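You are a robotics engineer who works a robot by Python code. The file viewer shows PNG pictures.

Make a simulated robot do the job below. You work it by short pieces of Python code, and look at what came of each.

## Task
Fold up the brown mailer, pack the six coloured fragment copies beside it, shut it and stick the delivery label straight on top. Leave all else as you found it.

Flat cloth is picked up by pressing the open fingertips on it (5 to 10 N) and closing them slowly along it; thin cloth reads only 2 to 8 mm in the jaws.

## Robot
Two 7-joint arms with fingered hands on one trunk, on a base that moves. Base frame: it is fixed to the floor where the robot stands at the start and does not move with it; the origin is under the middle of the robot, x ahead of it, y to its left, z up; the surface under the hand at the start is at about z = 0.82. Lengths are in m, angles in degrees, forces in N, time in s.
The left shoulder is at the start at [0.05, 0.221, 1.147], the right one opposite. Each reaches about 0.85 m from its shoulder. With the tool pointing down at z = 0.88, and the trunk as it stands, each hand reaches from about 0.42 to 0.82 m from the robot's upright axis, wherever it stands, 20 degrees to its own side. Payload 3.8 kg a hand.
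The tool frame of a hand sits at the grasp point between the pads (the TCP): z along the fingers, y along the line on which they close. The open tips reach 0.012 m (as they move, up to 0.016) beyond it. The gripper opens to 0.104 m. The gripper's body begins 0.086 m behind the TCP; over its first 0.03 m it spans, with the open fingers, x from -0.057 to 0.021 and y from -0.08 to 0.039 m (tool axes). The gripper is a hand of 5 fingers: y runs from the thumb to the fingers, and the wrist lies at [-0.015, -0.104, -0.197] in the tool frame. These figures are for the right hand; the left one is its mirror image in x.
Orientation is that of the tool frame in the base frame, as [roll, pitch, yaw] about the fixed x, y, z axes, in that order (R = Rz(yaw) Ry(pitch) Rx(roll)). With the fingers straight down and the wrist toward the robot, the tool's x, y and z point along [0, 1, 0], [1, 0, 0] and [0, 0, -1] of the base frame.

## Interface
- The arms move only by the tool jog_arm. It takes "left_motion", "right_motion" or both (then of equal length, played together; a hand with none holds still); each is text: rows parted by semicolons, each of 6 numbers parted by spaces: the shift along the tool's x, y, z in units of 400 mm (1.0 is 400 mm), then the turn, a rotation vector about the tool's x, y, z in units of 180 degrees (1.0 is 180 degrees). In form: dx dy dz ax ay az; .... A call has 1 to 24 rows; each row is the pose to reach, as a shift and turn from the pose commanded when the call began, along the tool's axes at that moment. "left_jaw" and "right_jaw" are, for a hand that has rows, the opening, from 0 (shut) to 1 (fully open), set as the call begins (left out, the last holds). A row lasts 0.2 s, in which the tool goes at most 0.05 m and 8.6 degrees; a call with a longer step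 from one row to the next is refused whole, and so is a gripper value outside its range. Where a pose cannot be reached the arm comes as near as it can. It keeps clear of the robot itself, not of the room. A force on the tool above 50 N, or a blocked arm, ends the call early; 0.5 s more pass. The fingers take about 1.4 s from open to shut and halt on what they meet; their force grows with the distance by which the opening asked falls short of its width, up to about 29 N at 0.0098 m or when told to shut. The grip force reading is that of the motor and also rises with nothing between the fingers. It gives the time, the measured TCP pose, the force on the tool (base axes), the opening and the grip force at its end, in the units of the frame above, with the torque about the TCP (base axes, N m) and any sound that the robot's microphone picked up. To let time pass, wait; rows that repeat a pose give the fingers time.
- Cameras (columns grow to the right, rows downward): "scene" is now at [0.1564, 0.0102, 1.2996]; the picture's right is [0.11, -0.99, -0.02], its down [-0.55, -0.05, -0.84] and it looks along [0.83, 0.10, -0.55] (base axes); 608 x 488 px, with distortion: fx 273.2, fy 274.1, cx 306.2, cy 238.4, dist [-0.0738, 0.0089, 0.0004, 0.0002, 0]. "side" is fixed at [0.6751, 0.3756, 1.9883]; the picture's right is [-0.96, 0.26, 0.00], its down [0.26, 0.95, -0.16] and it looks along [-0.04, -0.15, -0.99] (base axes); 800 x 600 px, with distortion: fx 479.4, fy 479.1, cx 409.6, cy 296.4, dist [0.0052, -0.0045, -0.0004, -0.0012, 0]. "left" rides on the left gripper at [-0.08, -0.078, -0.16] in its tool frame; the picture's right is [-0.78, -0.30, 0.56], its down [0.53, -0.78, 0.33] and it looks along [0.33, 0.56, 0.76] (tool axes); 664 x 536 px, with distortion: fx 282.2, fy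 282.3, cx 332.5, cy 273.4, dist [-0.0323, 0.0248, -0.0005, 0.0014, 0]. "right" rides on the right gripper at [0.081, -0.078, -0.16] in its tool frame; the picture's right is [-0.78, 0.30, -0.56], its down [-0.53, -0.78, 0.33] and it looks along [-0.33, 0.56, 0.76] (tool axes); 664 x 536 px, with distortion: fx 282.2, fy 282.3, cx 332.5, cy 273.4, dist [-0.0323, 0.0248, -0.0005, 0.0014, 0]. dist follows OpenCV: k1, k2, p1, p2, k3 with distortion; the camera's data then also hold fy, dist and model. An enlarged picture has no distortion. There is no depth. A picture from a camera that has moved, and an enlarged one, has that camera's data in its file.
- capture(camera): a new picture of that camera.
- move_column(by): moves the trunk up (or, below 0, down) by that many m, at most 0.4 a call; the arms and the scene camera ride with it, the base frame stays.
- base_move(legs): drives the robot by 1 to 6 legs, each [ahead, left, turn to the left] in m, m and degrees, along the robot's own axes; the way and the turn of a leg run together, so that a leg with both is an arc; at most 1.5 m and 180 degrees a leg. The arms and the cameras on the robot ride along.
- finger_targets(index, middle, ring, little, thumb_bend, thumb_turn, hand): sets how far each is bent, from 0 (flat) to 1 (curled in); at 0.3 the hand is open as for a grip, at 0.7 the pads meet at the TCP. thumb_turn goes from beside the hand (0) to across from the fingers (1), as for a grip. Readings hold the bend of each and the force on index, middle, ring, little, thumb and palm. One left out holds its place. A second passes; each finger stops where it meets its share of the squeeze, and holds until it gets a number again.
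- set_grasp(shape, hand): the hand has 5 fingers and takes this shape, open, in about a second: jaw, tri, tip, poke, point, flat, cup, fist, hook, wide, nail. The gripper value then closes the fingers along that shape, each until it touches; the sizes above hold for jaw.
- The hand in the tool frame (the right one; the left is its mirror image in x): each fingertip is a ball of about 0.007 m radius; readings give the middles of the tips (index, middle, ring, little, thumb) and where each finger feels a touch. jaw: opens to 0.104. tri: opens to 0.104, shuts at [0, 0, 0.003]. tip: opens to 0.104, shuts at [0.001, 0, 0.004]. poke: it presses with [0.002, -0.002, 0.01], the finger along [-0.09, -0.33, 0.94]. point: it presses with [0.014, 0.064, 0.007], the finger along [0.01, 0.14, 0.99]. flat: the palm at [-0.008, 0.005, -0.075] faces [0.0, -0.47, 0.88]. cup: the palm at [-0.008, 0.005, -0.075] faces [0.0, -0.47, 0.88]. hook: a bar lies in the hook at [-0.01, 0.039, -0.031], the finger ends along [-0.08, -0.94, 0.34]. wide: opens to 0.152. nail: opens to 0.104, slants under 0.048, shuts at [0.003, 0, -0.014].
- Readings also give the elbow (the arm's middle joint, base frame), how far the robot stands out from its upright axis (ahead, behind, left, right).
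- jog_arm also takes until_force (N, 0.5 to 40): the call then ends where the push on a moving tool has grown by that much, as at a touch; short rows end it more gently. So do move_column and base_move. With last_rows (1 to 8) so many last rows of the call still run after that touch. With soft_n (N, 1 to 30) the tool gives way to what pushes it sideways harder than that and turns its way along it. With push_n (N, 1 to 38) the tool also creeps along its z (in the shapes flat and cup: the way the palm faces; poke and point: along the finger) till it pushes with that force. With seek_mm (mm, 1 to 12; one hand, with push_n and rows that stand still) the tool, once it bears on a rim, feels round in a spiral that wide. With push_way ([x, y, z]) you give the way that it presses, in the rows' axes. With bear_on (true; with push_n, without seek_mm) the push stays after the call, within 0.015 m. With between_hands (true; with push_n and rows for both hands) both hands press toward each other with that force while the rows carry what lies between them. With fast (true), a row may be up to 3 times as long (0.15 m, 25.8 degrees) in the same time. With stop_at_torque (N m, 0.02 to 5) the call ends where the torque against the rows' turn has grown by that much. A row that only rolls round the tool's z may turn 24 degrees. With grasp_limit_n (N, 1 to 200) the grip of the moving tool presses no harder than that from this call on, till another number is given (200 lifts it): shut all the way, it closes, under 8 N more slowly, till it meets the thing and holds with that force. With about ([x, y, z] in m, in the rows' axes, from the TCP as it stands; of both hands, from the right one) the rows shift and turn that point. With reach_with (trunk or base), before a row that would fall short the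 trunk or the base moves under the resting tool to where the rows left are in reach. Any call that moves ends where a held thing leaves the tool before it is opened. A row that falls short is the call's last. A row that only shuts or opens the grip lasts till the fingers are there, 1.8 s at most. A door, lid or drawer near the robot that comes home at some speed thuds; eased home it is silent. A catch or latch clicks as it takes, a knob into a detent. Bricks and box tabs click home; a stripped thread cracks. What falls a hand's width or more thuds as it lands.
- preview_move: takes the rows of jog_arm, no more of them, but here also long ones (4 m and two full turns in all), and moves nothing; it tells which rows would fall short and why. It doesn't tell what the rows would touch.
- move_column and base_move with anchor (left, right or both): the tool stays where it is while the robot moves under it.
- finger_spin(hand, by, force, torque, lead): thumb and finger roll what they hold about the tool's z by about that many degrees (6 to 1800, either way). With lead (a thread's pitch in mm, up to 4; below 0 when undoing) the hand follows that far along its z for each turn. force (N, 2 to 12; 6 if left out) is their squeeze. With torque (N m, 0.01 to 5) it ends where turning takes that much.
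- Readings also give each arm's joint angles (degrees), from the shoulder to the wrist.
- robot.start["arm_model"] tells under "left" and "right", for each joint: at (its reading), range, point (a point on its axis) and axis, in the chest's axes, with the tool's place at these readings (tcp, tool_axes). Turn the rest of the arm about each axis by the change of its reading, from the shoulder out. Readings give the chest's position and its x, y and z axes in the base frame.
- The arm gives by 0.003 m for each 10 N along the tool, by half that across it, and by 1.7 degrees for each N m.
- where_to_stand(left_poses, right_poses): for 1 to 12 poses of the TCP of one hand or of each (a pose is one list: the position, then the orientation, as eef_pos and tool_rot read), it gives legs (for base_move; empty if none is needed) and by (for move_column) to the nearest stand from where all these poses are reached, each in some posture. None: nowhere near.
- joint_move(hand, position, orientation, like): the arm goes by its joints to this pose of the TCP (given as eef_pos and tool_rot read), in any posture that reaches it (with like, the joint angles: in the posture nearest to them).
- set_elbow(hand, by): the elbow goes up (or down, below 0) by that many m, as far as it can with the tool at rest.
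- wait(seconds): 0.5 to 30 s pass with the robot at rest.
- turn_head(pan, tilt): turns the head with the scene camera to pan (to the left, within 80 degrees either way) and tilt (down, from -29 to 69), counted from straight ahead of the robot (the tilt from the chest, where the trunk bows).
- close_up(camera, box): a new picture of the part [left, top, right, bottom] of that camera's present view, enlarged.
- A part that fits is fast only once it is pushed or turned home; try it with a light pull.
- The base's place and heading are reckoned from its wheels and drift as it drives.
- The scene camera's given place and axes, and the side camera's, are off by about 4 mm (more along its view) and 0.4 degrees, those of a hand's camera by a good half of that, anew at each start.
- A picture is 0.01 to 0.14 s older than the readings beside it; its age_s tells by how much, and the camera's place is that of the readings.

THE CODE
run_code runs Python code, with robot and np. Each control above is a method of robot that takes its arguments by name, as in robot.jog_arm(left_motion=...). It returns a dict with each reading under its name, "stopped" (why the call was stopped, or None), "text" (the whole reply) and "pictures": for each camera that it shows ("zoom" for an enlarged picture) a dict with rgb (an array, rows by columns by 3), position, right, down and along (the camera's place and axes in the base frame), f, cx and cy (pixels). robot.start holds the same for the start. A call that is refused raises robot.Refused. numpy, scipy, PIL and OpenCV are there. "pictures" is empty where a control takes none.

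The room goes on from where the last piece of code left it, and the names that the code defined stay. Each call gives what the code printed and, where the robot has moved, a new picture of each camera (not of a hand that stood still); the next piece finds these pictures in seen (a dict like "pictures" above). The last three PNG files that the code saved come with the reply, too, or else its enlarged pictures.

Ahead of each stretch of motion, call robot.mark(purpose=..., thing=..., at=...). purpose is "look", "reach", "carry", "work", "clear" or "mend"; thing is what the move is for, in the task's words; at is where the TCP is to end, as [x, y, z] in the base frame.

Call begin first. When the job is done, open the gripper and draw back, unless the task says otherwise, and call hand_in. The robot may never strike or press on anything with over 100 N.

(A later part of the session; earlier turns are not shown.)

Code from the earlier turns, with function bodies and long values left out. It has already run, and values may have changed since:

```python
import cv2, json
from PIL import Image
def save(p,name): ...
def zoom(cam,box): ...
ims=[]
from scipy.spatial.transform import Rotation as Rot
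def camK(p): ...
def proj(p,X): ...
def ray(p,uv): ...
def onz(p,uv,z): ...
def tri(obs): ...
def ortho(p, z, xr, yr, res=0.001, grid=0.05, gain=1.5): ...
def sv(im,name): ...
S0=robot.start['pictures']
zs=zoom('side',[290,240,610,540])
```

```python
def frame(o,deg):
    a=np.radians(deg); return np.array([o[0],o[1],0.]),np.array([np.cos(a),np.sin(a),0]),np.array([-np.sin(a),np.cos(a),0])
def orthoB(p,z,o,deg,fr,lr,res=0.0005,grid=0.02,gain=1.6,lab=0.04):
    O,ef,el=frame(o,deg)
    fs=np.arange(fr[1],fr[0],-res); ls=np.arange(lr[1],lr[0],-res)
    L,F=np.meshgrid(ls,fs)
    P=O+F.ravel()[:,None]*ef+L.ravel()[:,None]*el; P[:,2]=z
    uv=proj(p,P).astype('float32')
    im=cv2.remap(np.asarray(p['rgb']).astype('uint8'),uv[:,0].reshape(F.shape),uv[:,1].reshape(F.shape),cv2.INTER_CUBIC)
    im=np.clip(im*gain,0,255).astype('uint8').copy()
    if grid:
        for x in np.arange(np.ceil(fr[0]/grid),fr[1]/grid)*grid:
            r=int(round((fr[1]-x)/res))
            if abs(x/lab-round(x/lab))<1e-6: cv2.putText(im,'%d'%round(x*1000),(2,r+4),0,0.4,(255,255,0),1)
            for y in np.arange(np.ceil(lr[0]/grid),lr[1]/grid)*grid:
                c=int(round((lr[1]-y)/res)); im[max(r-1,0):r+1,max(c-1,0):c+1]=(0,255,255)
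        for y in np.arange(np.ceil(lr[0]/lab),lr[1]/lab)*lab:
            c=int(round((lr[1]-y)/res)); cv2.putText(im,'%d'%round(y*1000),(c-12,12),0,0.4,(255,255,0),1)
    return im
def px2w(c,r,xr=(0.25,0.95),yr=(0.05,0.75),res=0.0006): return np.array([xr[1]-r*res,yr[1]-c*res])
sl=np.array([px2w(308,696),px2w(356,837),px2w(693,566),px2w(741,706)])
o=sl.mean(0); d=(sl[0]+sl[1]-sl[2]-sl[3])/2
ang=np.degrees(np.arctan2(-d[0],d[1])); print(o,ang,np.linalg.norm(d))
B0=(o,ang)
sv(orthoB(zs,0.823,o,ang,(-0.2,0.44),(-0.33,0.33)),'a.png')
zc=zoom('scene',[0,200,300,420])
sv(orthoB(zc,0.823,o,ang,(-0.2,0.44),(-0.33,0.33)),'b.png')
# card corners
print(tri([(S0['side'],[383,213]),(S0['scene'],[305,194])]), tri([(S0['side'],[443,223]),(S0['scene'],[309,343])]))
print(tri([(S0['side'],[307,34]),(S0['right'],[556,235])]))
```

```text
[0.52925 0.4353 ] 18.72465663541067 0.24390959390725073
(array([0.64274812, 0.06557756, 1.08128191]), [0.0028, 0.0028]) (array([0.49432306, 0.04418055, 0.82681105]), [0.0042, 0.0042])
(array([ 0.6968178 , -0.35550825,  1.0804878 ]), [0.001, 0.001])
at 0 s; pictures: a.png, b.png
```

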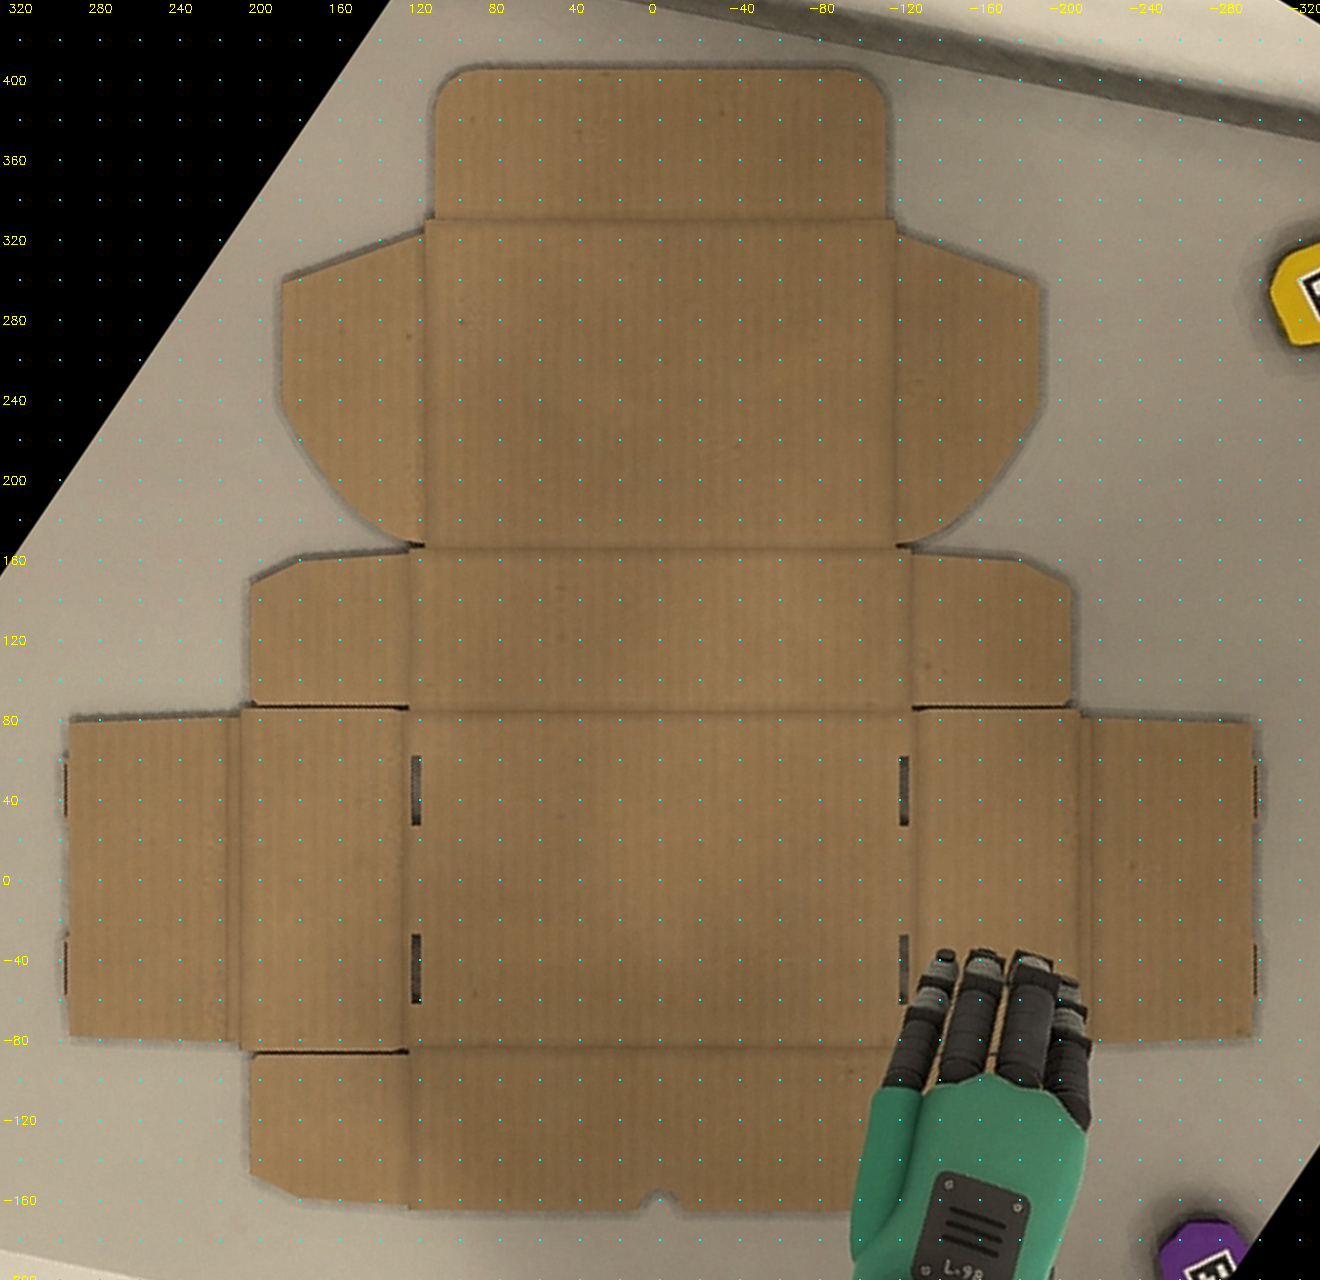

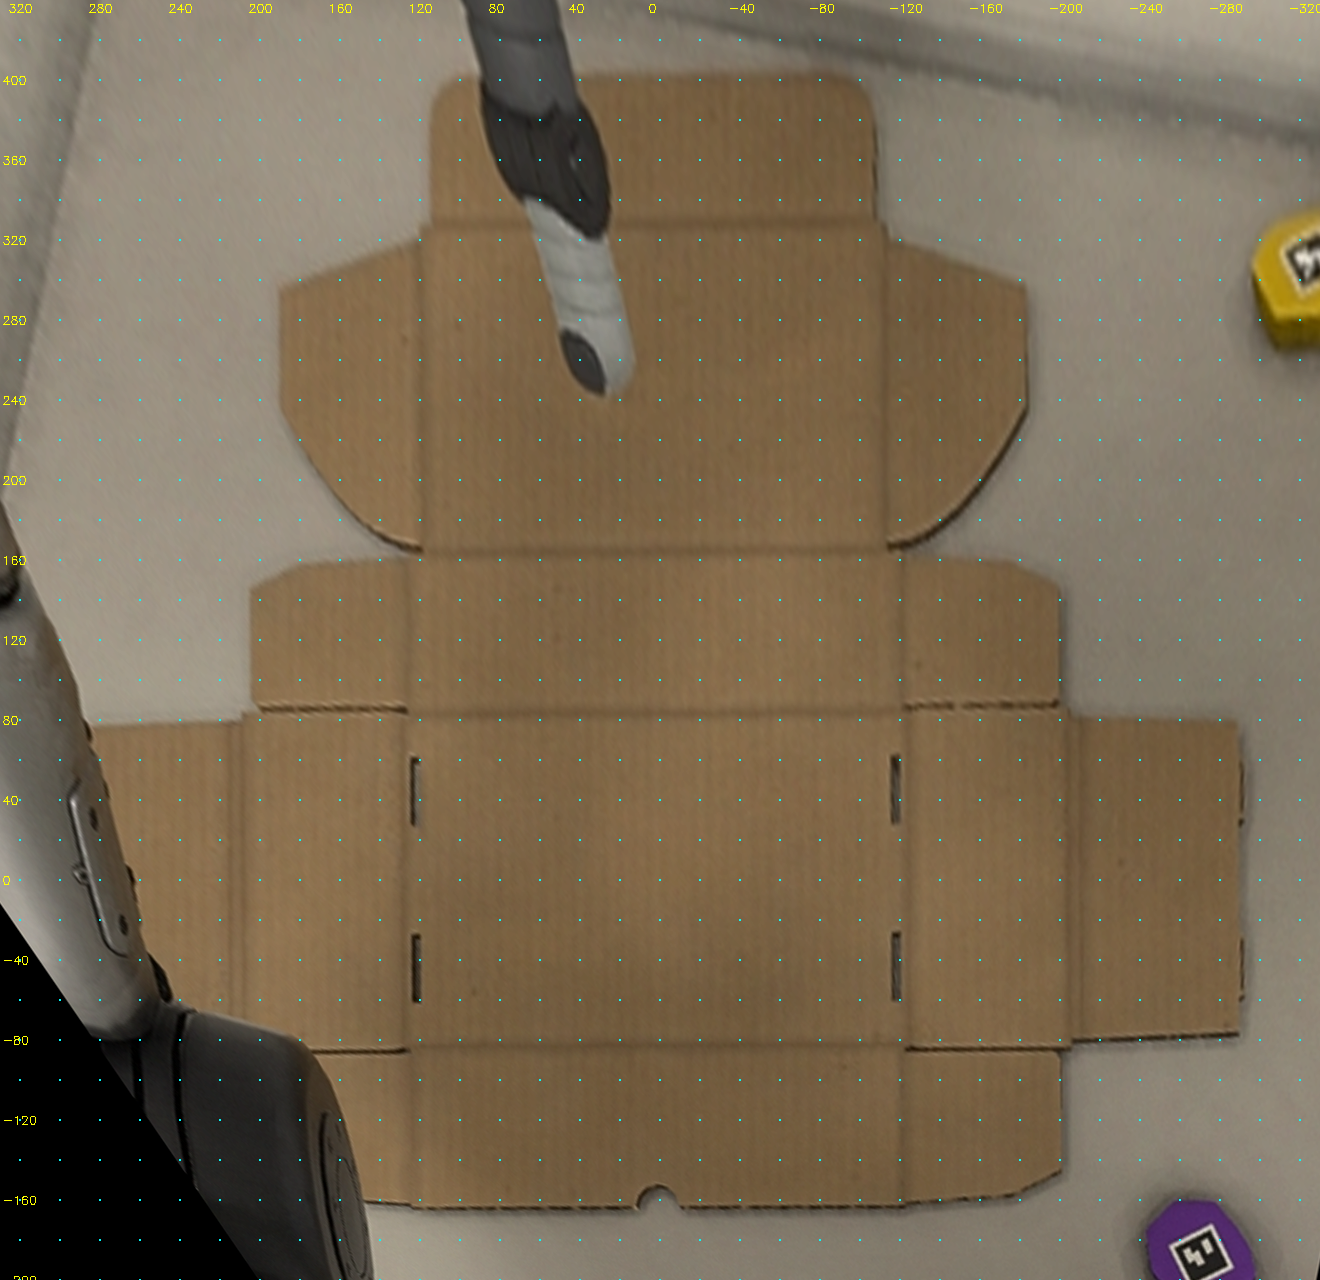

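```python
ims=[zoom('right',[255,350,365,450])['rgb'],zoom('right',[320,215,420,305])['rgb']]
sv(np.clip(np.hstack(ims)*1.6,0,255).astype('uint8'),'a.png')
ims=[zoom('scene',[400,215,500,330])['rgb'],zoom('scene',[120,160,220,260])['rgb']]
sv(np.clip(np.hstack(ims)*1.6,0,255).astype('uint8'),'b.png')
ims=[zoom('side',[385,40,515,140])['rgb'],zoom('side',[430,245,560,345])['rgb']]
sv(np.clip(np.hstack(ims)*1.6,0,255).astype('uint8'),'c.png')
```

```text
at 0 s; pictures: a.png, b.png, c.png
```

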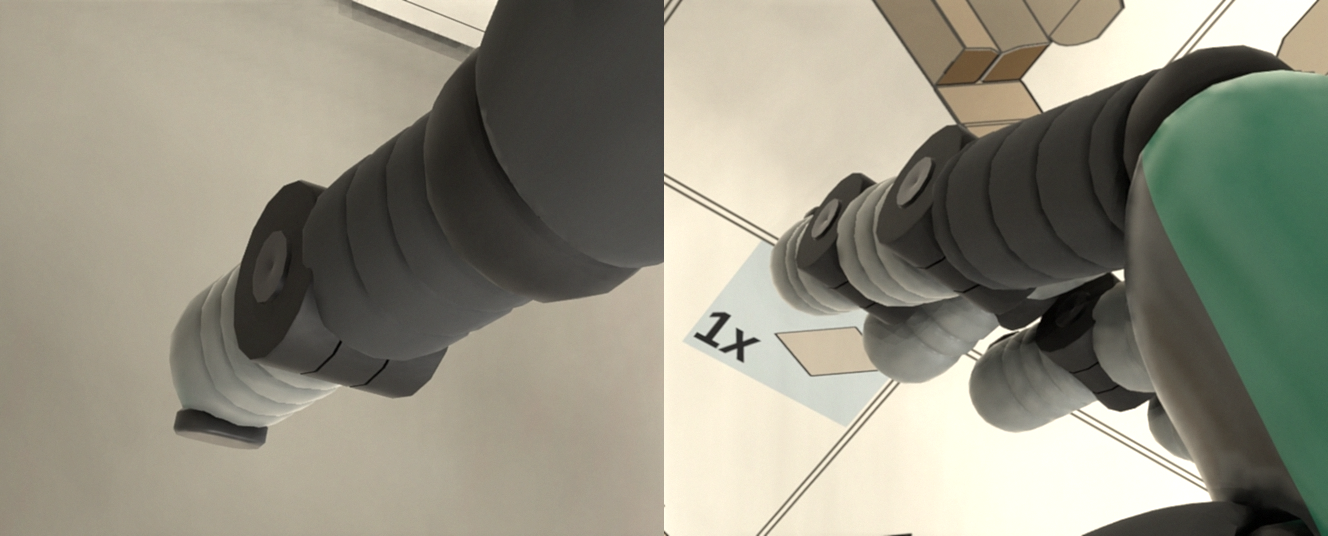

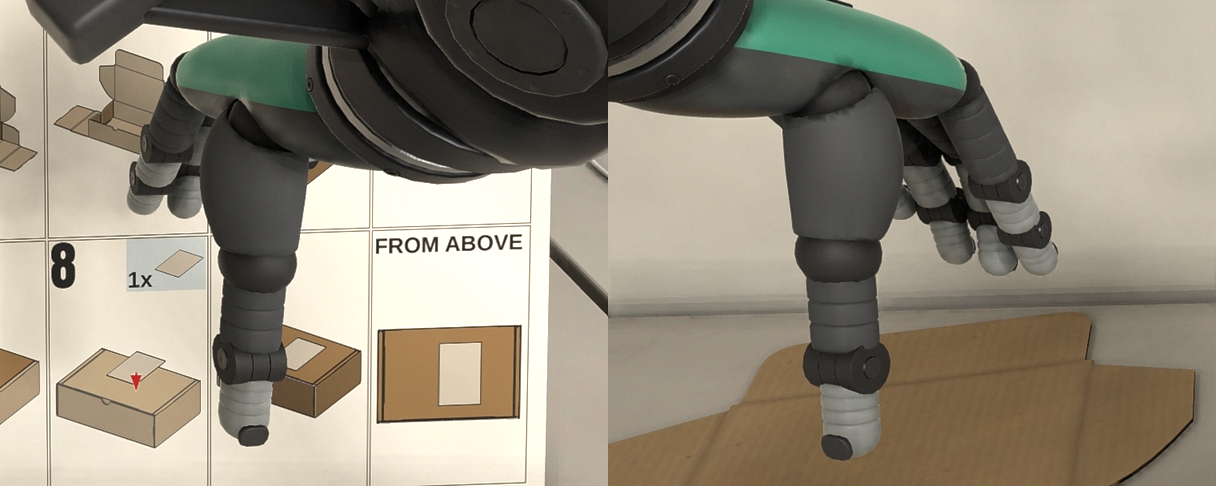

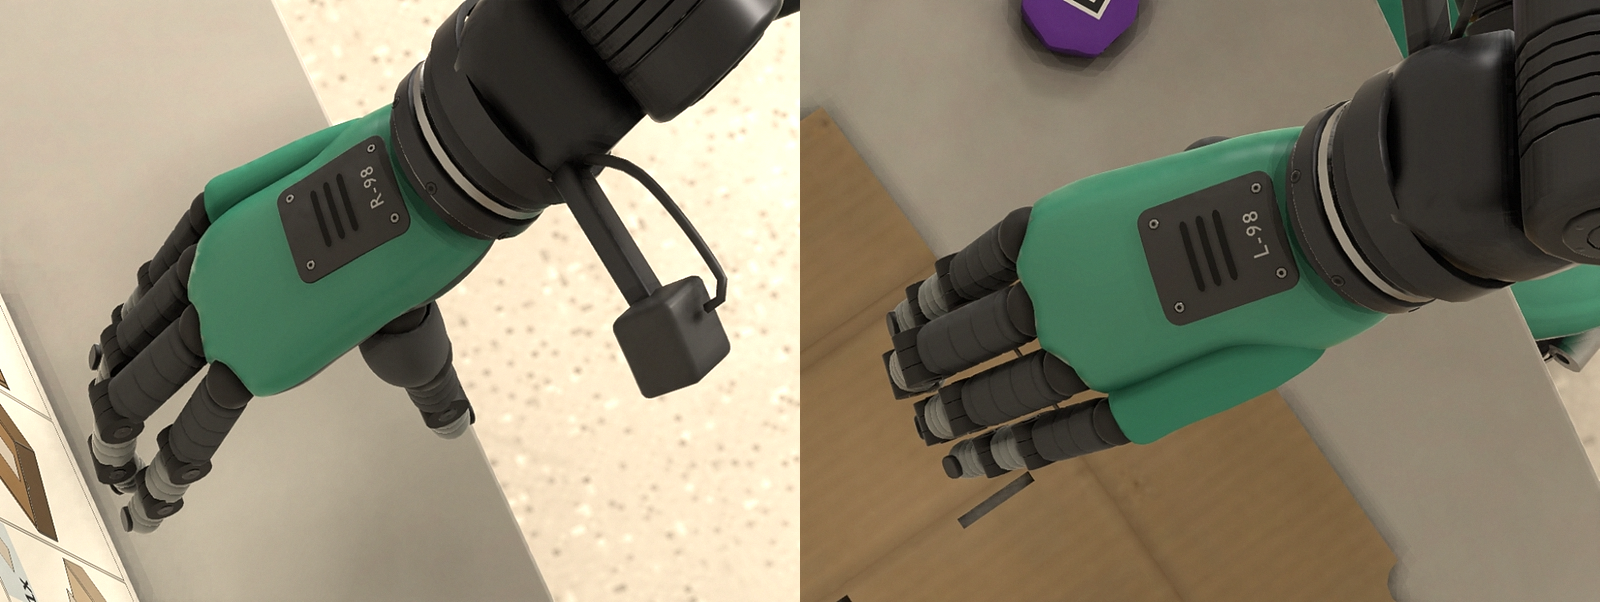

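```python
def rpy2R(rpy): return Rot.from_euler('xyz',rpy,degrees=True).as_matrix()
def R2rpy(R): return Rot.from_matrix(R).as_euler('xyz',degrees=True)
last=dict(robot.start)
def pose(h,r=None):
    r=r or last
    return np.array(r[h+'_eef_pos'],float),rpy2R(r[h+'_tool_rot'])
def totool(h,X,r=None):
    p,R=pose(h,r); return (np.array(X)-p)@R
z1=zoom('right',[255,350,365,450]); z2=zoom('scene',[400,215,500,330]); z3=zoom('side',[385,40,515,140]); z4=zoom('right',[320,215,420,305])
for nm,obs in dict(thIP=[(z1,[270,265]),(z2,[221,356])],thnail=[(z1,[220,428]),(z2,[254,435])],
                   ffPIP=[(z4,[915-664,182]),(z2,[146,143])],ffDIP=[(z4,[826-664,217]),(z2,[133,179])],
                   ffPIP2=[(z4,[915-664,182]),(z3,[173,472])],ffDIP2=[(z4,[826-664,217]),(z3,[150,510])]).items():
    X,e=tri(obs); print(nm,np.round(totool('right',X),4),e)
# arm model
AM=robot.start['arm_model']
def fk_chest(h,q,allp=False):
    m=AM[h]; T=np.eye(4); pts=[]; axs=[]
    for i in range(7):
        a=np.array(m['axis'][i]); a=a/np.linalg.norm(a); p=np.array(m['point'][i])
        pts.append(T[:3,:3]@p+T[:3,3]); axs.append(T[:3,:3]@a)
        R=Rot.from_rotvec(a*np.radians(q[i]-m['at'][i])).as_matrix()
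        Ti=np.eye(4); Ti[:3,:3]=R; Ti[:3,3]=p-R@p; T=T@Ti
    tcp=T[:3,:3]@np.array(m['tcp'])+T[:3,3]
    Rt=np.array(m['tool_axes']).T; U,S,Vt=np.linalg.svd(Rt); Rt=T[:3,:3]@(U@Vt)
    return (tcp,Rt,np.array(pts),np.array(axs)) if allp else (tcp,Rt)
def chest(r=None):
    r=r or last
    C=np.array(r['chest axes']).T; U,S,Vt=np.linalg.svd(C)
    return np.array(r['chest position']),U@Vt
def fk(h,q,ch=None):
    c,C=ch or chest()
    t,R,pts,axs=fk_chest(h,q,True)
    return c+C@t,C@R,c+pts@C.T,axs@C.T
for h in ['left','right']:
    t,R,pts,axs=fk(h,last[h+'_joint angles']); print(t,last[h+'_eef_pos'],pts[3],last[h+'_elbow']); print(np.round(totool(h,pts[5:]),3), np.round(axs[5:]@R,3))
r=robot.preview_move(right_motion='0 0 0.2 0 0 0'); print(r)
```

```text
thIP [ 0.0181 -0.0534 -0.0232] [0.0028, 0.0028]
thnail [ 0.0062 -0.0655 -0.0011] [0.0026, 0.0026]
ffPIP [ 0.0277  0.0299 -0.047 ] [0.0029, 0.0029]
ffDIP [ 0.0236  0.0437 -0.0197] [0.0034, 0.0034]
ffPIP2 [ 0.0112  0.0511 -0.0279] [0.0031, 0.0031]
ffDIP2 [ 0.0101  0.0592 -0.0043] [0.0028, 0.0028]
[0.50865621 0.26493985 1.08002496] [0.5075, 0.2645, 1.0793] [0.24668675 0.39054063 1.0102719 ] [0.2478, 0.392, 1.0115]
[[ 0.015 -0.103 -0.198]
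 [ 0.015 -0.07  -0.154]] [[-0.907 -0.336  0.253]
 [-0.    -0.602 -0.799]]
[ 0.47667084 -0.14588735  1.01247589] [0.4769, -0.1454, 1.011] [ 0.24677987 -0.34891645  0.96979759] [0.2459, -0.3475, 0.9698]
[[-0.016 -0.105 -0.198]
 [-0.016 -0.072 -0.155]] [[-0.762  0.518 -0.39 ]
 [ 0.     0.602  0.799]]
{'stopped': None, 'text': 'every row is in reach\nright fingertips at the last pose, as now bent (base frame): [[0.535, -0.139, 0.929], [0.536, -0.156, 0.928], [0.536, -0.173, 0.932], [0.534, -0.188, 0.951], [0.418, -0.145, 0.93]]', 'every row is in reach': '', 'right fingertips at the last pose, as now bent (base frame)': [[0.535, -0.139, 0.929], [0.536, -0.156, 0.928], [0.536, -0.173, 0.932], [0.534, -0.188, 0.951], [0.418, -0.145, 0.93]], 'pictures': {}}
at 0 s; pictures: scene, side, 029_zoom.png, 030_zoom.png, 031_zoom.png
```

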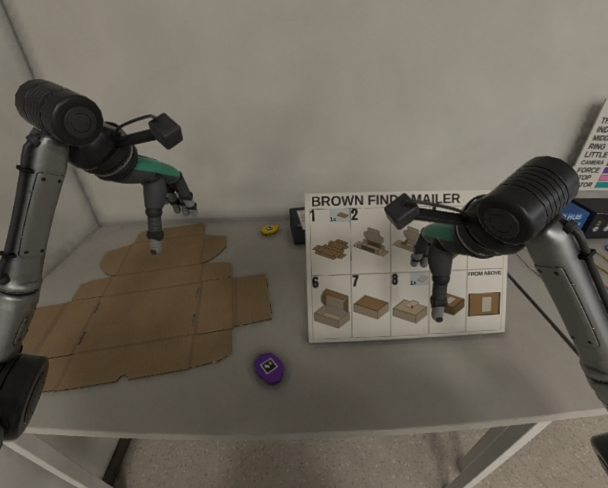

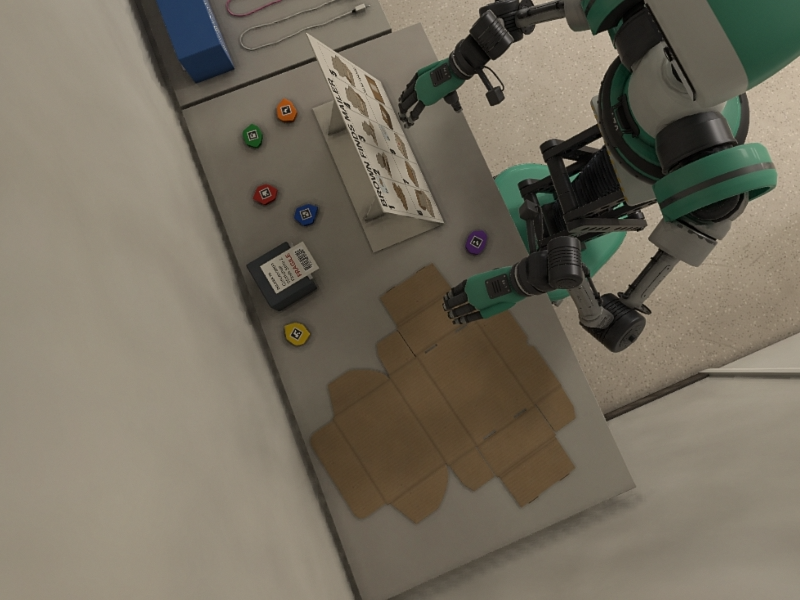

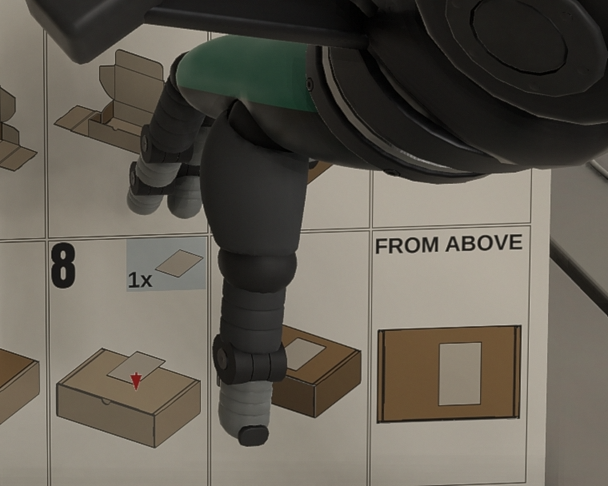

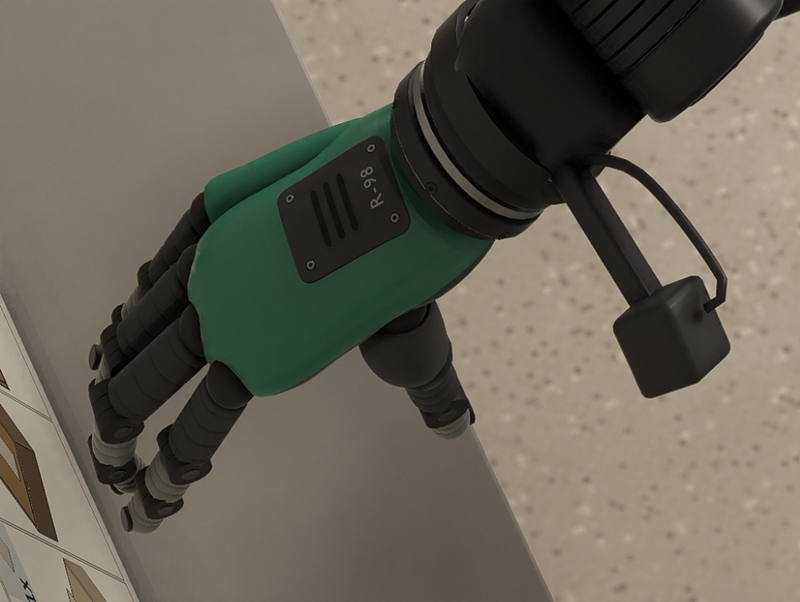

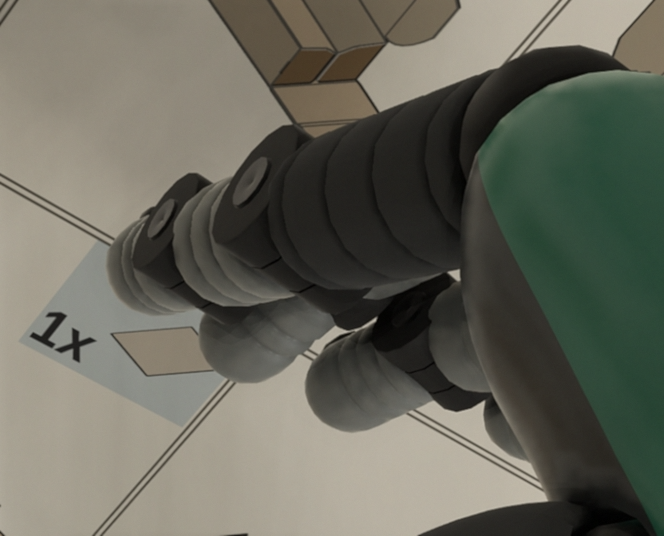

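```python
sv(np.clip(zoom('side',[460,60,760,320])['rgb']*1.7,0,255).astype('uint8'),'a.png')
sv(np.clip(zoom('scene',[0,380,608,488])['rgb']*1.7,0,255).astype('uint8'),'b.png')
def B2W(f,l,z,B=None):
    o,a=B or B0
    O,ef,el=frame(o,a); return O+f*ef+l*el+np.array([0,0,ZT+z])
ZT=0.82
def toolR(yaw,pitch=0,roll=0):
    # yaw: heading of tool y (deg, world); pitch>0: fingers swing forward/up (z leans along heading); roll about heading
    R0=np.array([[0,1,0],[1,0,0],[0,0,-1.]]).T
    return Rot.from_euler('z',yaw,degrees=True).as_matrix()@Rot.from_euler('x',roll,degrees=True).as_matrix()@Rot.from_euler('y',-pitch,degrees=True).as_matrix()@R0
def P6(p,R): return [float(x) for x in list(p)+list(R2rpy(R))]
a=B0[1]
print(robot.where_to_stand(left_poses=[P6(B2W(0.29,0.14,0.005),toolR(a,-10))],right_poses=[P6(B2W(0,-0.06,0.01),toolR(a,0))])['text'])
print(robot.where_to_stand(left_poses=[P6(B2W(0.02,0.07,0.01),toolR(a,0))],right_poses=[P6(B2W(-0.15,-0.06,0.015),toolR(a,20))])['text'])
print(robot.where_to_stand(right_poses=[P6([0.91,-0.32,0.83],toolR(0,0))])['text'])
```

```text
legs: [[0.225, 0.15, 0.0]]
by: -0.1
legs: [[0.0, 0.075, 0.0]]
by: 0.0
legs: [[0.225, -0.075, 0.0]]
by: -0.1
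at 0 s; pictures: scene, side, a.png, b.png
```

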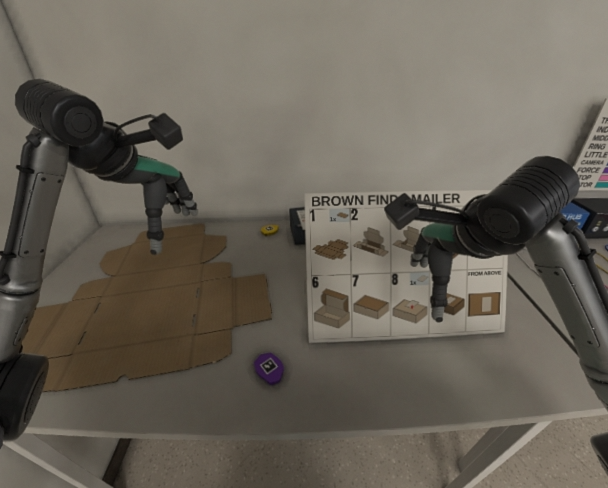

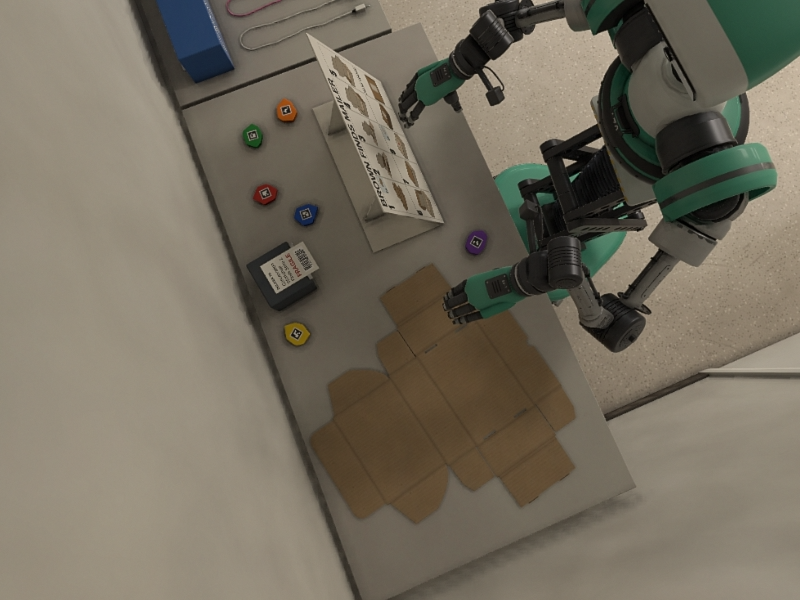

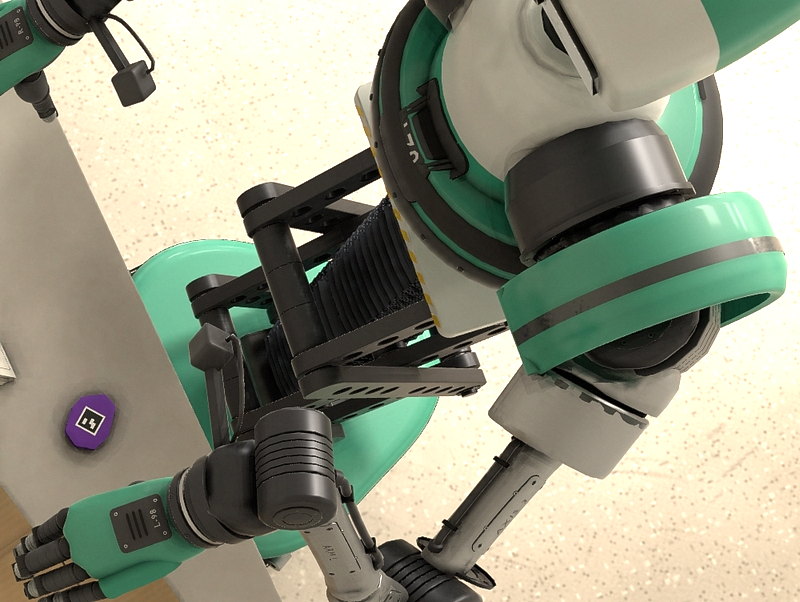

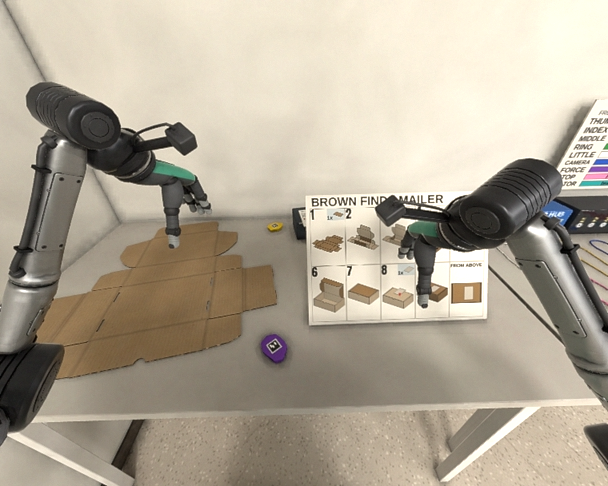

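```python
zt=zoom('side',[460,60,760,320])
def sym(p,a,b,y0=0.002):
    best=None
    for z in np.arange(0.05,1.4,0.005):
        A,Bq=onz(p,[a,b],z); e=abs((A[1]+Bq[1])/2-y0)
        if best is None or e<best[0]: best=(e,z,np.round(A,3),np.round(Bq,3))
    return best
print('upper knee',sym(zt,[260,194],[318,378]))
print('plate',sym(zt,[360,88],[445,333]))
for z in (0.4,0.5,0.6,0.7): print(z,np.round(onz(zt,[[206,287],[135,272],[190,243],[435,410],[330,525]],z),3).tolist())
for z in (0.2,0.3): print(z,np.round(onz(zt,[[135,272],[190,243],[435,410],[330,525],[275,558]],z),3).tolist())
```

```text
upper knee (np.float64(7.155233464794901e-05), np.float64(0.7699999999999997), array([ 0.147, -0.113,  0.77 ]), array([0.152, 0.117, 0.77 ]))
plate (np.float64(2.9580994464843344e-05), np.float64(0.9249999999999996), array([ 0.078, -0.135,  0.925]), array([0.081, 0.139, 0.925]))
0.4 [[0.111, -0.141, 0.4], [0.207, -0.192, 0.4], [0.113, -0.214, 0.4], [-0.158, 0.131, 0.4], [0.047, 0.254, 0.4]]
0.5 [[0.147, -0.109, 0.5], [0.237, -0.156, 0.5], [0.149, -0.177, 0.5], [-0.105, 0.147, 0.5], [0.087, 0.262, 0.5]]
0.6 [[0.182, -0.076, 0.6], [0.266, -0.121, 0.6], [0.184, -0.14, 0.6], [-0.053, 0.162, 0.6], [0.126, 0.269, 0.6]]
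0.7 [[0.218, -0.044, 0.7], [0.296, -0.085, 0.7], [0.219, -0.103, 0.7], [-0.0, 0.177, 0.7], [0.166, 0.277, 0.7]]
0.2 [[0.148, -0.264, 0.2], [0.043, -0.289, 0.2], [-0.263, 0.1, 0.2], [-0.032, 0.239, 0.2], [0.072, 0.267, 0.2]]
0.3 [[0.178, -0.228, 0.3], [0.078, -0.252, 0.3], [-0.21, 0.116, 0.3], [0.007, 0.246, 0.3], [0.105, 0.273, 0.3]]
at 0 s; pictures: 040_zoom.png
```

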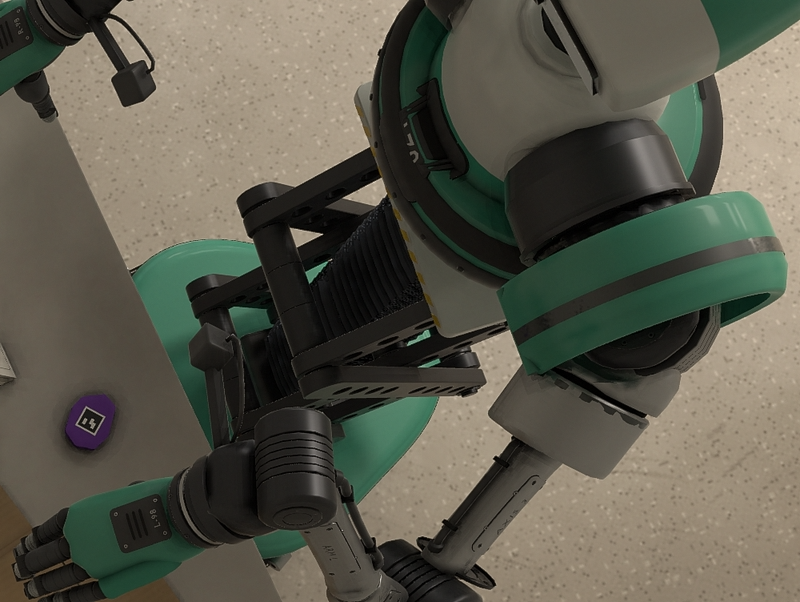

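```python
TA=np.radians(7.2); TX=np.array([np.cos(TA),np.sin(TA),0]); TY=np.array([-np.sin(TA),np.cos(TA),0])
def W2T(p): p=np.array(p); return np.stack([p@TX,p@TY,p[...,2]],-1)
def T2W(x,y,z=0): return x*TX+y*TY+np.array([0,0,z])
C0=chest(robot.start)
def chest_at(x,y,hd,dz=0):
    Rz=Rot.from_euler('z',hd,degrees=True).as_matrix()
    return np.array([x,y,dz])+Rz@np.array([0.012,-0.004,1.1525]),Rz@C0[1]
def ik(h,p,R,q0,ch,it=60,qn=None,w=0.0):
    q=np.array(q0,float); rg=np.array(AM[h]['range'])
    for k in range(it):
        t,Rt,pts,axs=fk(h,q,ch)
        e=np.hstack([p-t,0.3*Rot.from_matrix(R@Rt.T).as_rotvec()])
        if np.linalg.norm(e)<2e-4 and (w==0 or k>25): break
        J=np.vstack([np.cross(axs,t-pts).T,0.3*axs.T])
        free=np.ones(7,bool)
        for _ in range(3):
            Jf=J*free
            Ji=Jf.T@np.linalg.inv(Jf@Jf.T+1e-4*np.eye(6))
            dq=Ji@e
            if qn is not None and w>0 and k<it-15: dq=dq+(np.eye(7)-Ji@Jf)@(w*np.radians(qn-q)*free)
            qq=q+np.degrees(dq); bad=((qq<rg[:,0])&(q<=rg[:,0]+1e-6))|((qq>rg[:,1])&(q>=rg[:,1]-1e-6))
            if not (bad&free).any(): break
            free&=~bad
        s=min(1,0.35/max(1e-9,np.abs(dq).max()))
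        q=np.clip(q+np.degrees(dq)*s,rg[:,0],rg[:,1])
    t,Rt,pts,axs=fk(h,q,ch)
    return q,float(np.linalg.norm(p-t)),float(np.degrees(np.linalg.norm(Rot.from_matrix(R@Rt.T).as_rotvec()))),pts
def rep(h,p,R,ch,q0=None,nm=''):
    q,ep,er,pts=ik(h,p,R,q0 if q0 is not None else last[h+'_joint angles'],ch)
    print(nm,h,'err %.3f %.1f'%(ep,er),np.round(q).astype(int).tolist(),'elbowT',np.round(W2T(pts[3]),2),'wristT',np.round(W2T(pts[5]),2))
    return q
a=B0[1]
for (tx,ty,hd,dz) in [(0.10,0.25,7.2,0),(0.10,0.25,7.2,0.1),(0.02,0.22,14,0),(0.02,0.22,14,0.1)]:
    w=T2W(tx,ty); ch=chest_at(w[0],w[1],hd,dz); print('stand',tx,ty,hd,dz)
    rep('right',B2W(-0.15,-0.06,0.015),toolR(a,20),ch,nm='frontscoop')
    rep('left',B2W(0.02,0.07,0.01),toolR(a,0),ch,nm='hold')
    rep('left',B2W(0.29,0.14,0.005),toolR(a,-10),ch,nm='backscoop')
    rep('left',B2W(0.22,0.14,0.005),toolR(a,-10),ch,nm='backscoop dragged')
    rep('left',B2W(-0.05,0.14,0.2),toolR(a,20),ch,nm='back end')
    rep('right',B2W(0.0,-0.06,0.01),toolR(a,0),ch,nm='hold')
    rep('left',B2W(0.0,0.27,0.005),toolR(a+90,-15),ch,nm='L side scoop')
    rep('right',B2W(0.0,-0.27,0.005),toolR(a-90,-15),ch,nm='R side scoop')
```

```text
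stand 0.1 0.25 7.2 0
frontscoop right err 0.000 0.0 [25, 27, -73, 135, -28, -88, 62] elbowT [ 0.24 -0.08  0.89] wristT [0.29 0.23 0.98]
hold left err 0.000 0.0 [21, 32, -24, 122, 11, -90, 45] elbowT [0.23 0.61 0.91] wristT [0.48 0.43 1.03]
backscoop left err 0.009 0.7 [87, 9, -29, 2, 28, -54, 4] elbowT [0.44 0.5  1.12] wristT [0.76 0.56 1.04]
backscoop dragged left err 0.000 0.0 [56, 24, -23, 62, 25, -78, 19] elbowT [0.37 0.57 0.99] wristT [0.7  0.55 1.04]
back end left err 0.045 5.5 [40, 66, -18, 144, 40, -96, 61] elbowT [0.24 0.73 1.05] wristT [0.4  0.48 1.19]
hold right err 0.000 0.0 [45, 10, -56, 102, 10, -88, 47] elbowT [ 0.34 -0.    0.92] wristT [0.49 0.27 1.03]
L side scoop left err 0.000 0.0 [24, 59, -20, 111, 43, -113, 125] elbowT [0.22 0.71 1.  ] wristT [0.52 0.58 1.04]
R side scoop right err 0.000 0.0 [62, 27, -59, 89, 40, -113, 123] elbowT [ 0.38 -0.09  1.  ] wristT [0.61 0.15 1.04]
stand 0.1 0.25 7.2 0.1
frontscoop right err 0.000 0.0 [13, 27, -70, 121, -38, -70, 68] elbowT [ 0.18 -0.08  0.98] wristT [0.29 0.23 0.98]
hold left err 0.000 0.0 [13, 29, -26, 112, 3, -75, 46] elbowT [0.2  0.6  0.99] wristT [0.48 0.43 1.03]
backscoop left err 0.034 2.0 [77, 9, -34, 5, 32, -45, 6] elbowT [0.43 0.5  1.16] wristT [0.73 0.55 1.04]
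backscoop dragged left err 0.000 0.0 [54, 20, -24, 48, 23, -63, 17] elbowT [0.37 0.55 1.07] wristT [0.7  0.55 1.04]
back end left err 0.045 2.7 [3, 53, -11, 144, 8, -81, 56] elbowT [0.16 0.7  1.06] wristT [0.39 0.47 1.16]
hold right err 0.000 0.0 [37, 10, -58, 92, 3, -74, 48] elbowT [0.31 0.   1.  ] wristT [0.49 0.27 1.03]
L side scoop left err 0.000 0.0 [12, 24, 2, 102, 2, -110, 98] elbowT [0.2  0.59 0.98] wristT [0.52 0.58 1.04]
R side scoop right err 0.000 0.0 [37, 7, -29, 79, -3, -107, 101] elbowT [0.31 0.   1.  ] wristT [0.61 0.15 1.04]
stand 0.02 0.22 14 0
frontscoop right err 0.000 0.0 [28, 24, -62, 126, -21, -85, 61] elbowT [ 0.22 -0.08  0.89] wristT [0.29 0.23 0.98]
hold left err 0.000 0.0 [39, 23, -31, 98, 14, -83, 36] elbowT [0.2  0.56 0.93] wristT [0.48 0.43 1.03]
backscoop left err 0.114 7.3 [87, 1, -38, 2, 29, -53, 5] elbowT [0.34 0.46 1.12] wristT [0.65 0.52 1.04]
backscoop dragged left err 0.047 3.0 [87, 2, -35, 2, 31, -53, 4] elbowT [0.34 0.47 1.12] wristT [0.65 0.53 1.04]
back end left err 0.000 0.0 [33, 38, -14, 135, 19, -94, 37] elbowT [0.15 0.63 0.95] wristT [0.34 0.47 1.17]
hold right err 0.000 0.0 [51, 8, -50, 87, 12, -82, 45] elbowT [0.31 0.01 0.95] wristT [0.49 0.27 1.03]
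L side scoop left err 0.000 0.0 [47, 35, -27, 82, 23, -113, 105] elbowT [0.2  0.62 0.97] wristT [0.52 0.58 1.04]
R side scoop right err 0.000 0.0 [60, 18, -43, 70, 23, -112, 110] elbowT [ 0.34 -0.04  0.99] wristT [0.61 0.15 1.04]
stand 0.02 0.22 14 0.1
frontscoop right err 0.000 0.0 [19, 23, -62, 113, -31, -69, 67] elbowT [ 0.17 -0.08  0.98] wristT [0.29 0.23 0.98]
hold left err 0.000 0.0 [32, 20, -32, 88, 8, -68, 37] elbowT [0.17 0.54 1.  ] wristT [0.48 0.43 1.03]
backscoop left err 0.137 8.5 [79, 1, -42, 2, 30, -44, 7] elbowT [0.33 0.46 1.17] wristT [0.63 0.51 1.05]
backscoop dragged left err 0.072 4.4 [78, 2, -40, 3, 33, -45, 7] elbowT [0.33 0.46 1.17] wristT [0.63 0.52 1.04]
back end left err 0.000 0.0 [15, 37, -14, 133, 8, -77, 38] elbowT [0.08 0.62 1.01] wristT [0.34 0.47 1.17]
hold right err 0.000 0.0 [45, 7, -52, 76, 6, -68, 46] elbowT [0.29 0.01 1.02] wristT [0.49 0.27 1.03]
L side scoop left err 0.000 0.0 [37, 19, -10, 72, 0, -102, 95] elbowT [0.19 0.55 1.02] wristT [0.52 0.58 1.04]
R side scoop right err 0.000 0.0 [48, 5, -25, 59, -2, -100, 101] elbowT [0.31 0.02 1.04] wristT [0.61 0.15 1.04]
at 0 s; pictures: none, as the robot has not moved
```

```python
from scipy.interpolate import PchipInterpolator, CubicSpline
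from scipy.spatial.transform import RotationSpline, Slerp
cmd={h:pose(h) for h in ('left','right')}
def upd(r):
    global last
    last=dict(last); last.update({k:v for k,v in r.items() if k not in('pictures',)}); return r
def sync(*hs):
    for h in (hs or ('left','right')): cmd[h]=pose(h)
def show(r=None,hs=('left','right'),full=False):
    r=r or last
    print('t',r.get('time_s'),'stopped:',r.get('stopped'), {k:v for k,v in r.items() if 'sound' in k or 'heard' in k})
    for h in hs:
        if h+'_eef_pos' not in r: continue
        print(' ',h,r[h+'_eef_pos'],r[h+'_tool_rot'],'F',r.get(h+'_wrist_force'),'w',r.get(h+'_width'),'ff',r.get(h+'_finger forces'),'q',np.round(r[h+'_joint angles']).astype(int).tolist(),'elbT',np.round(W2T(r[h+'_elbow']),3).tolist())
    if full: print(r['text'])
def dense(start,wps,n=300,smooth=True):
    P=np.array([start[0]]+[w[0] for w in wps]); Rs=Rot.from_matrix(np.array([start[1]]+[w[1] for w in wps]))
    d=[max(np.linalg.norm(P[i+1]-P[i])/0.05,np.degrees((Rs[i+1]*Rs[i].inv()).magnitude())/8.6,1e-4) for i in range(len(P)-1)]
    s=np.hstack([0,np.cumsum(d)]); t=np.linspace(0,s[-1],n)
    pp=PchipInterpolator(s,P)(t) if smooth and len(P)>2 else np.stack([np.interp(t,s,P[:,k]) for k in range(3)],1)
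    RR=Slerp(s,Rs)(np.clip(t,0,s[-1]))
    return pp,RR
def plan(paths,step=0.04,astep=7.5,n=None,smooth=True,ease=True):
    D={h:dense(cmd[h],w,smooth=smooth) for h,w in paths.items()}
    S={}
    for h,(pp,RR) in D.items():
        c=np.maximum(np.linalg.norm(np.diff(pp,axis=0),axis=1)/step,np.degrees((RR[1:]*RR[:-1].inv()).magnitude())/astep)+1e-9
        S[h]=np.hstack([0,np.cumsum(c)])
    L=max(s[-1] for s in S.values())
    N=n or max(1,int(np.ceil(L+(1.0 if ease and L>2 else 0))))
    w=np.ones(N)
    if ease and N>3: w[0]=w[-1]=0.5
    u=np.cumsum(w)/w.sum()
    out={}
    for h,(pp,RR) in D.items():
        idx=np.interp(u*S[h][-1],S[h],np.arange(len(pp)))
        p=np.stack([np.interp(idx,np.arange(len(pp)),pp[:,k]) for k in range(3)],1)
        R=Slerp(np.arange(len(pp)),RR)(np.clip(idx,0,len(pp)-1)).as_matrix()
        out[h]=list(zip(p,R))
    return out
def rowtext(h,poses):
    p0,R0=cmd[h]
    return '; '.join(' '.join('%.5f'%v for v in np.hstack([R0.T@(p-p0)/0.4,Rot.from_matrix(R0.T@R).as_rotvec()/np.pi])) for p,R in poses)
def run(pl,**kw):
    N=len(next(iter(pl.values()))); r=None
    nch=int(np.ceil(N/24)); edges=np.linspace(0,N,nch+1).round().astype(int)
    for i0,i1 in zip(edges[:-1],edges[1:]):
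        args={h+'_motion':rowtext(h,p[i0:i1]) for h,p in pl.items()}
        r=upd(robot.jog_arm(**args,**kw))
        for h,p in pl.items():
            cmd[h]=p[i1-1]
            if r['stopped'] or 'push_n' in kw or 'soft_n' in kw or np.linalg.norm(pose(h)[0]-cmd[h][0])>0.012: sync(h)
        if r['stopped']: break
    return r
def prev(pl):
    args={h+'_motion':rowtext(h,p[:24]) for h,p in pl.items()}
    return robot.preview_move(**args)['text']
# rough capsule model of an arm (right-hand tool coords; left mirrored in x)
def caps(h,q,ch,tips=None):
    t,R,pts,axs=fk(h,q,ch); m=np.array([1 if h=='right' else -1,1,1.])
    W=lambda v:t+R@(np.array(v)*m)
    tips=np.array(tips if tips is not None else last[h+'_fingertips'])
    c=[('upper',pts[1],pts[3],0.05),('elbow',pts[3]-0.035*axs[3],pts[3]+0.035*axs[3],0.055),('fore',pts[3],pts[5],0.04),('j6',pts[5]-0.035*axs[5],pts[5]+0.035*axs[5],0.038),
       ('wrist',pts[5],W([-0.016,-0.055,-0.132]),0.038),('cam',W([0.088,-0.089,-0.175]),W([0.088,-0.089,-0.175]),0.027),('stalk',W([0.088,-0.095,-0.18]),W([0.0,-0.085,-0.17]),0.012),
       ('palm1',W([0.002,-0.05,-0.125]),W([0.008,0.015,-0.075]),0.017),('palm2',W([-0.034,-0.05,-0.125]),W([-0.04,0.01,-0.08]),0.017),
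       ('thumb',W([0,-0.045,-0.095]),t+R@tips[4],0.011)]
    for i,x in enumerate([0.012,-0.008,-0.027,-0.046]): c.append(('f%d'%i,W([x,0.022,-0.068]),t+R@tips[i],0.009))
    return c
def segpts(c,n=8): return c[1]+np.linspace(0,1,n)[:,None]*(c[2]-c[1])
def d_card(P):
    T=W2T(P); a=np.array([0.496,0.82]); b=np.array([0.646,1.082]); v=b-a
    s=np.clip(((T[:,[0,2]]-a)@v)/(v@v),0,1); d2=np.linalg.norm(T[:,[0,2]]-(a+s[:,None]*v),axis=1)
    dy=np.maximum(0,np.maximum(T[:,1]+0.016,-0.445-T[:,1]))
    return np.hypot(d2,dy)
def check(pl,ch=None,q0=None,verbose=True):
    ch=ch or chest(); q={h:np.array((q0 or {}).get(h,last[h+'_joint angles']),float) for h in ('left','right')}
    N=len(next(iter(pl.values()))); best={}
    def rec(k,v,info):
        if k not in best or v<best[k][0]: best[k]=(round(float(v),3),)+info
    for i in range(N):
        for h in pl:
            q[h],ep,er,_=ik(h,pl[h][i][0],pl[h][i][1],q[h],ch); rec('ik_'+h,-ep,(i,round(er,1)))
        C={h:caps(h,q[h],ch) for h in q}
        for h in C:
            for c in C[h]:
                P=segpts(c); T=W2T(P)
                rec('wall',0.78-T[:,1].max()-c[3],(i,h,c[0])); rec('backwall',1.01-T[:,0].max()-c[3],(i,h,c[0])); rec('card',d_card(P).min()-c[3],(i,h,c[0]))
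                if c[0][0]!='f' and c[0]!='thumb' or c[0]=='fore':
                    on=T[:,0]>0.329-c[3]
                    if on.any(): rec('table',T[on,2].min()-0.82-c[3],(i,h,c[0]))
        for a in C['left']:
            for b in C['right']:
                rec('hands',np.linalg.norm(segpts(a)[:,None]-segpts(b)[None],axis=2).min()-a[3]-b[3],(i,a[0],b[0]))
    if verbose: print(N,'rows',best,{h:np.round(q[h]).astype(int).tolist() for h in pl})
    return q
stand=np.array([0.070,0.281])
tgt=B2W(-0.035,-0.02,0.11)-np.array([stand[0],stand[1],0])
pl=plan({'right':[(tgt,toolR(B0[1]+30))]})
print(tgt); check(pl); print(prev(pl))
```

```text
[0.43252288 0.12412284 0.93      ]
9 rows {'ik_right': (-0.0, 8, 0.0), 'wall': (0.34, 8, 'left', 'elbow'), 'backwall': (0.4, 0, 'left', 'f2'), 'card': (0.043, 5, 'right', 'f2'), 'table': (0.117, 0, 'left', 'elbow'), 'hands': (0.117, 8, 'thumb', 'palm1')} {'right': [54, 5, -53, 108, 34, -91, 20]}
every row is in reach
right fingertips at the last pose, as now bent (base frame): [[0.466, 0.172, 0.928], [0.479, 0.161, 0.927], [0.492, 0.15, 0.931], [0.502, 0.139, 0.95], [0.393, 0.08, 0.929]]
at 0 s; pictures: scene, side
```

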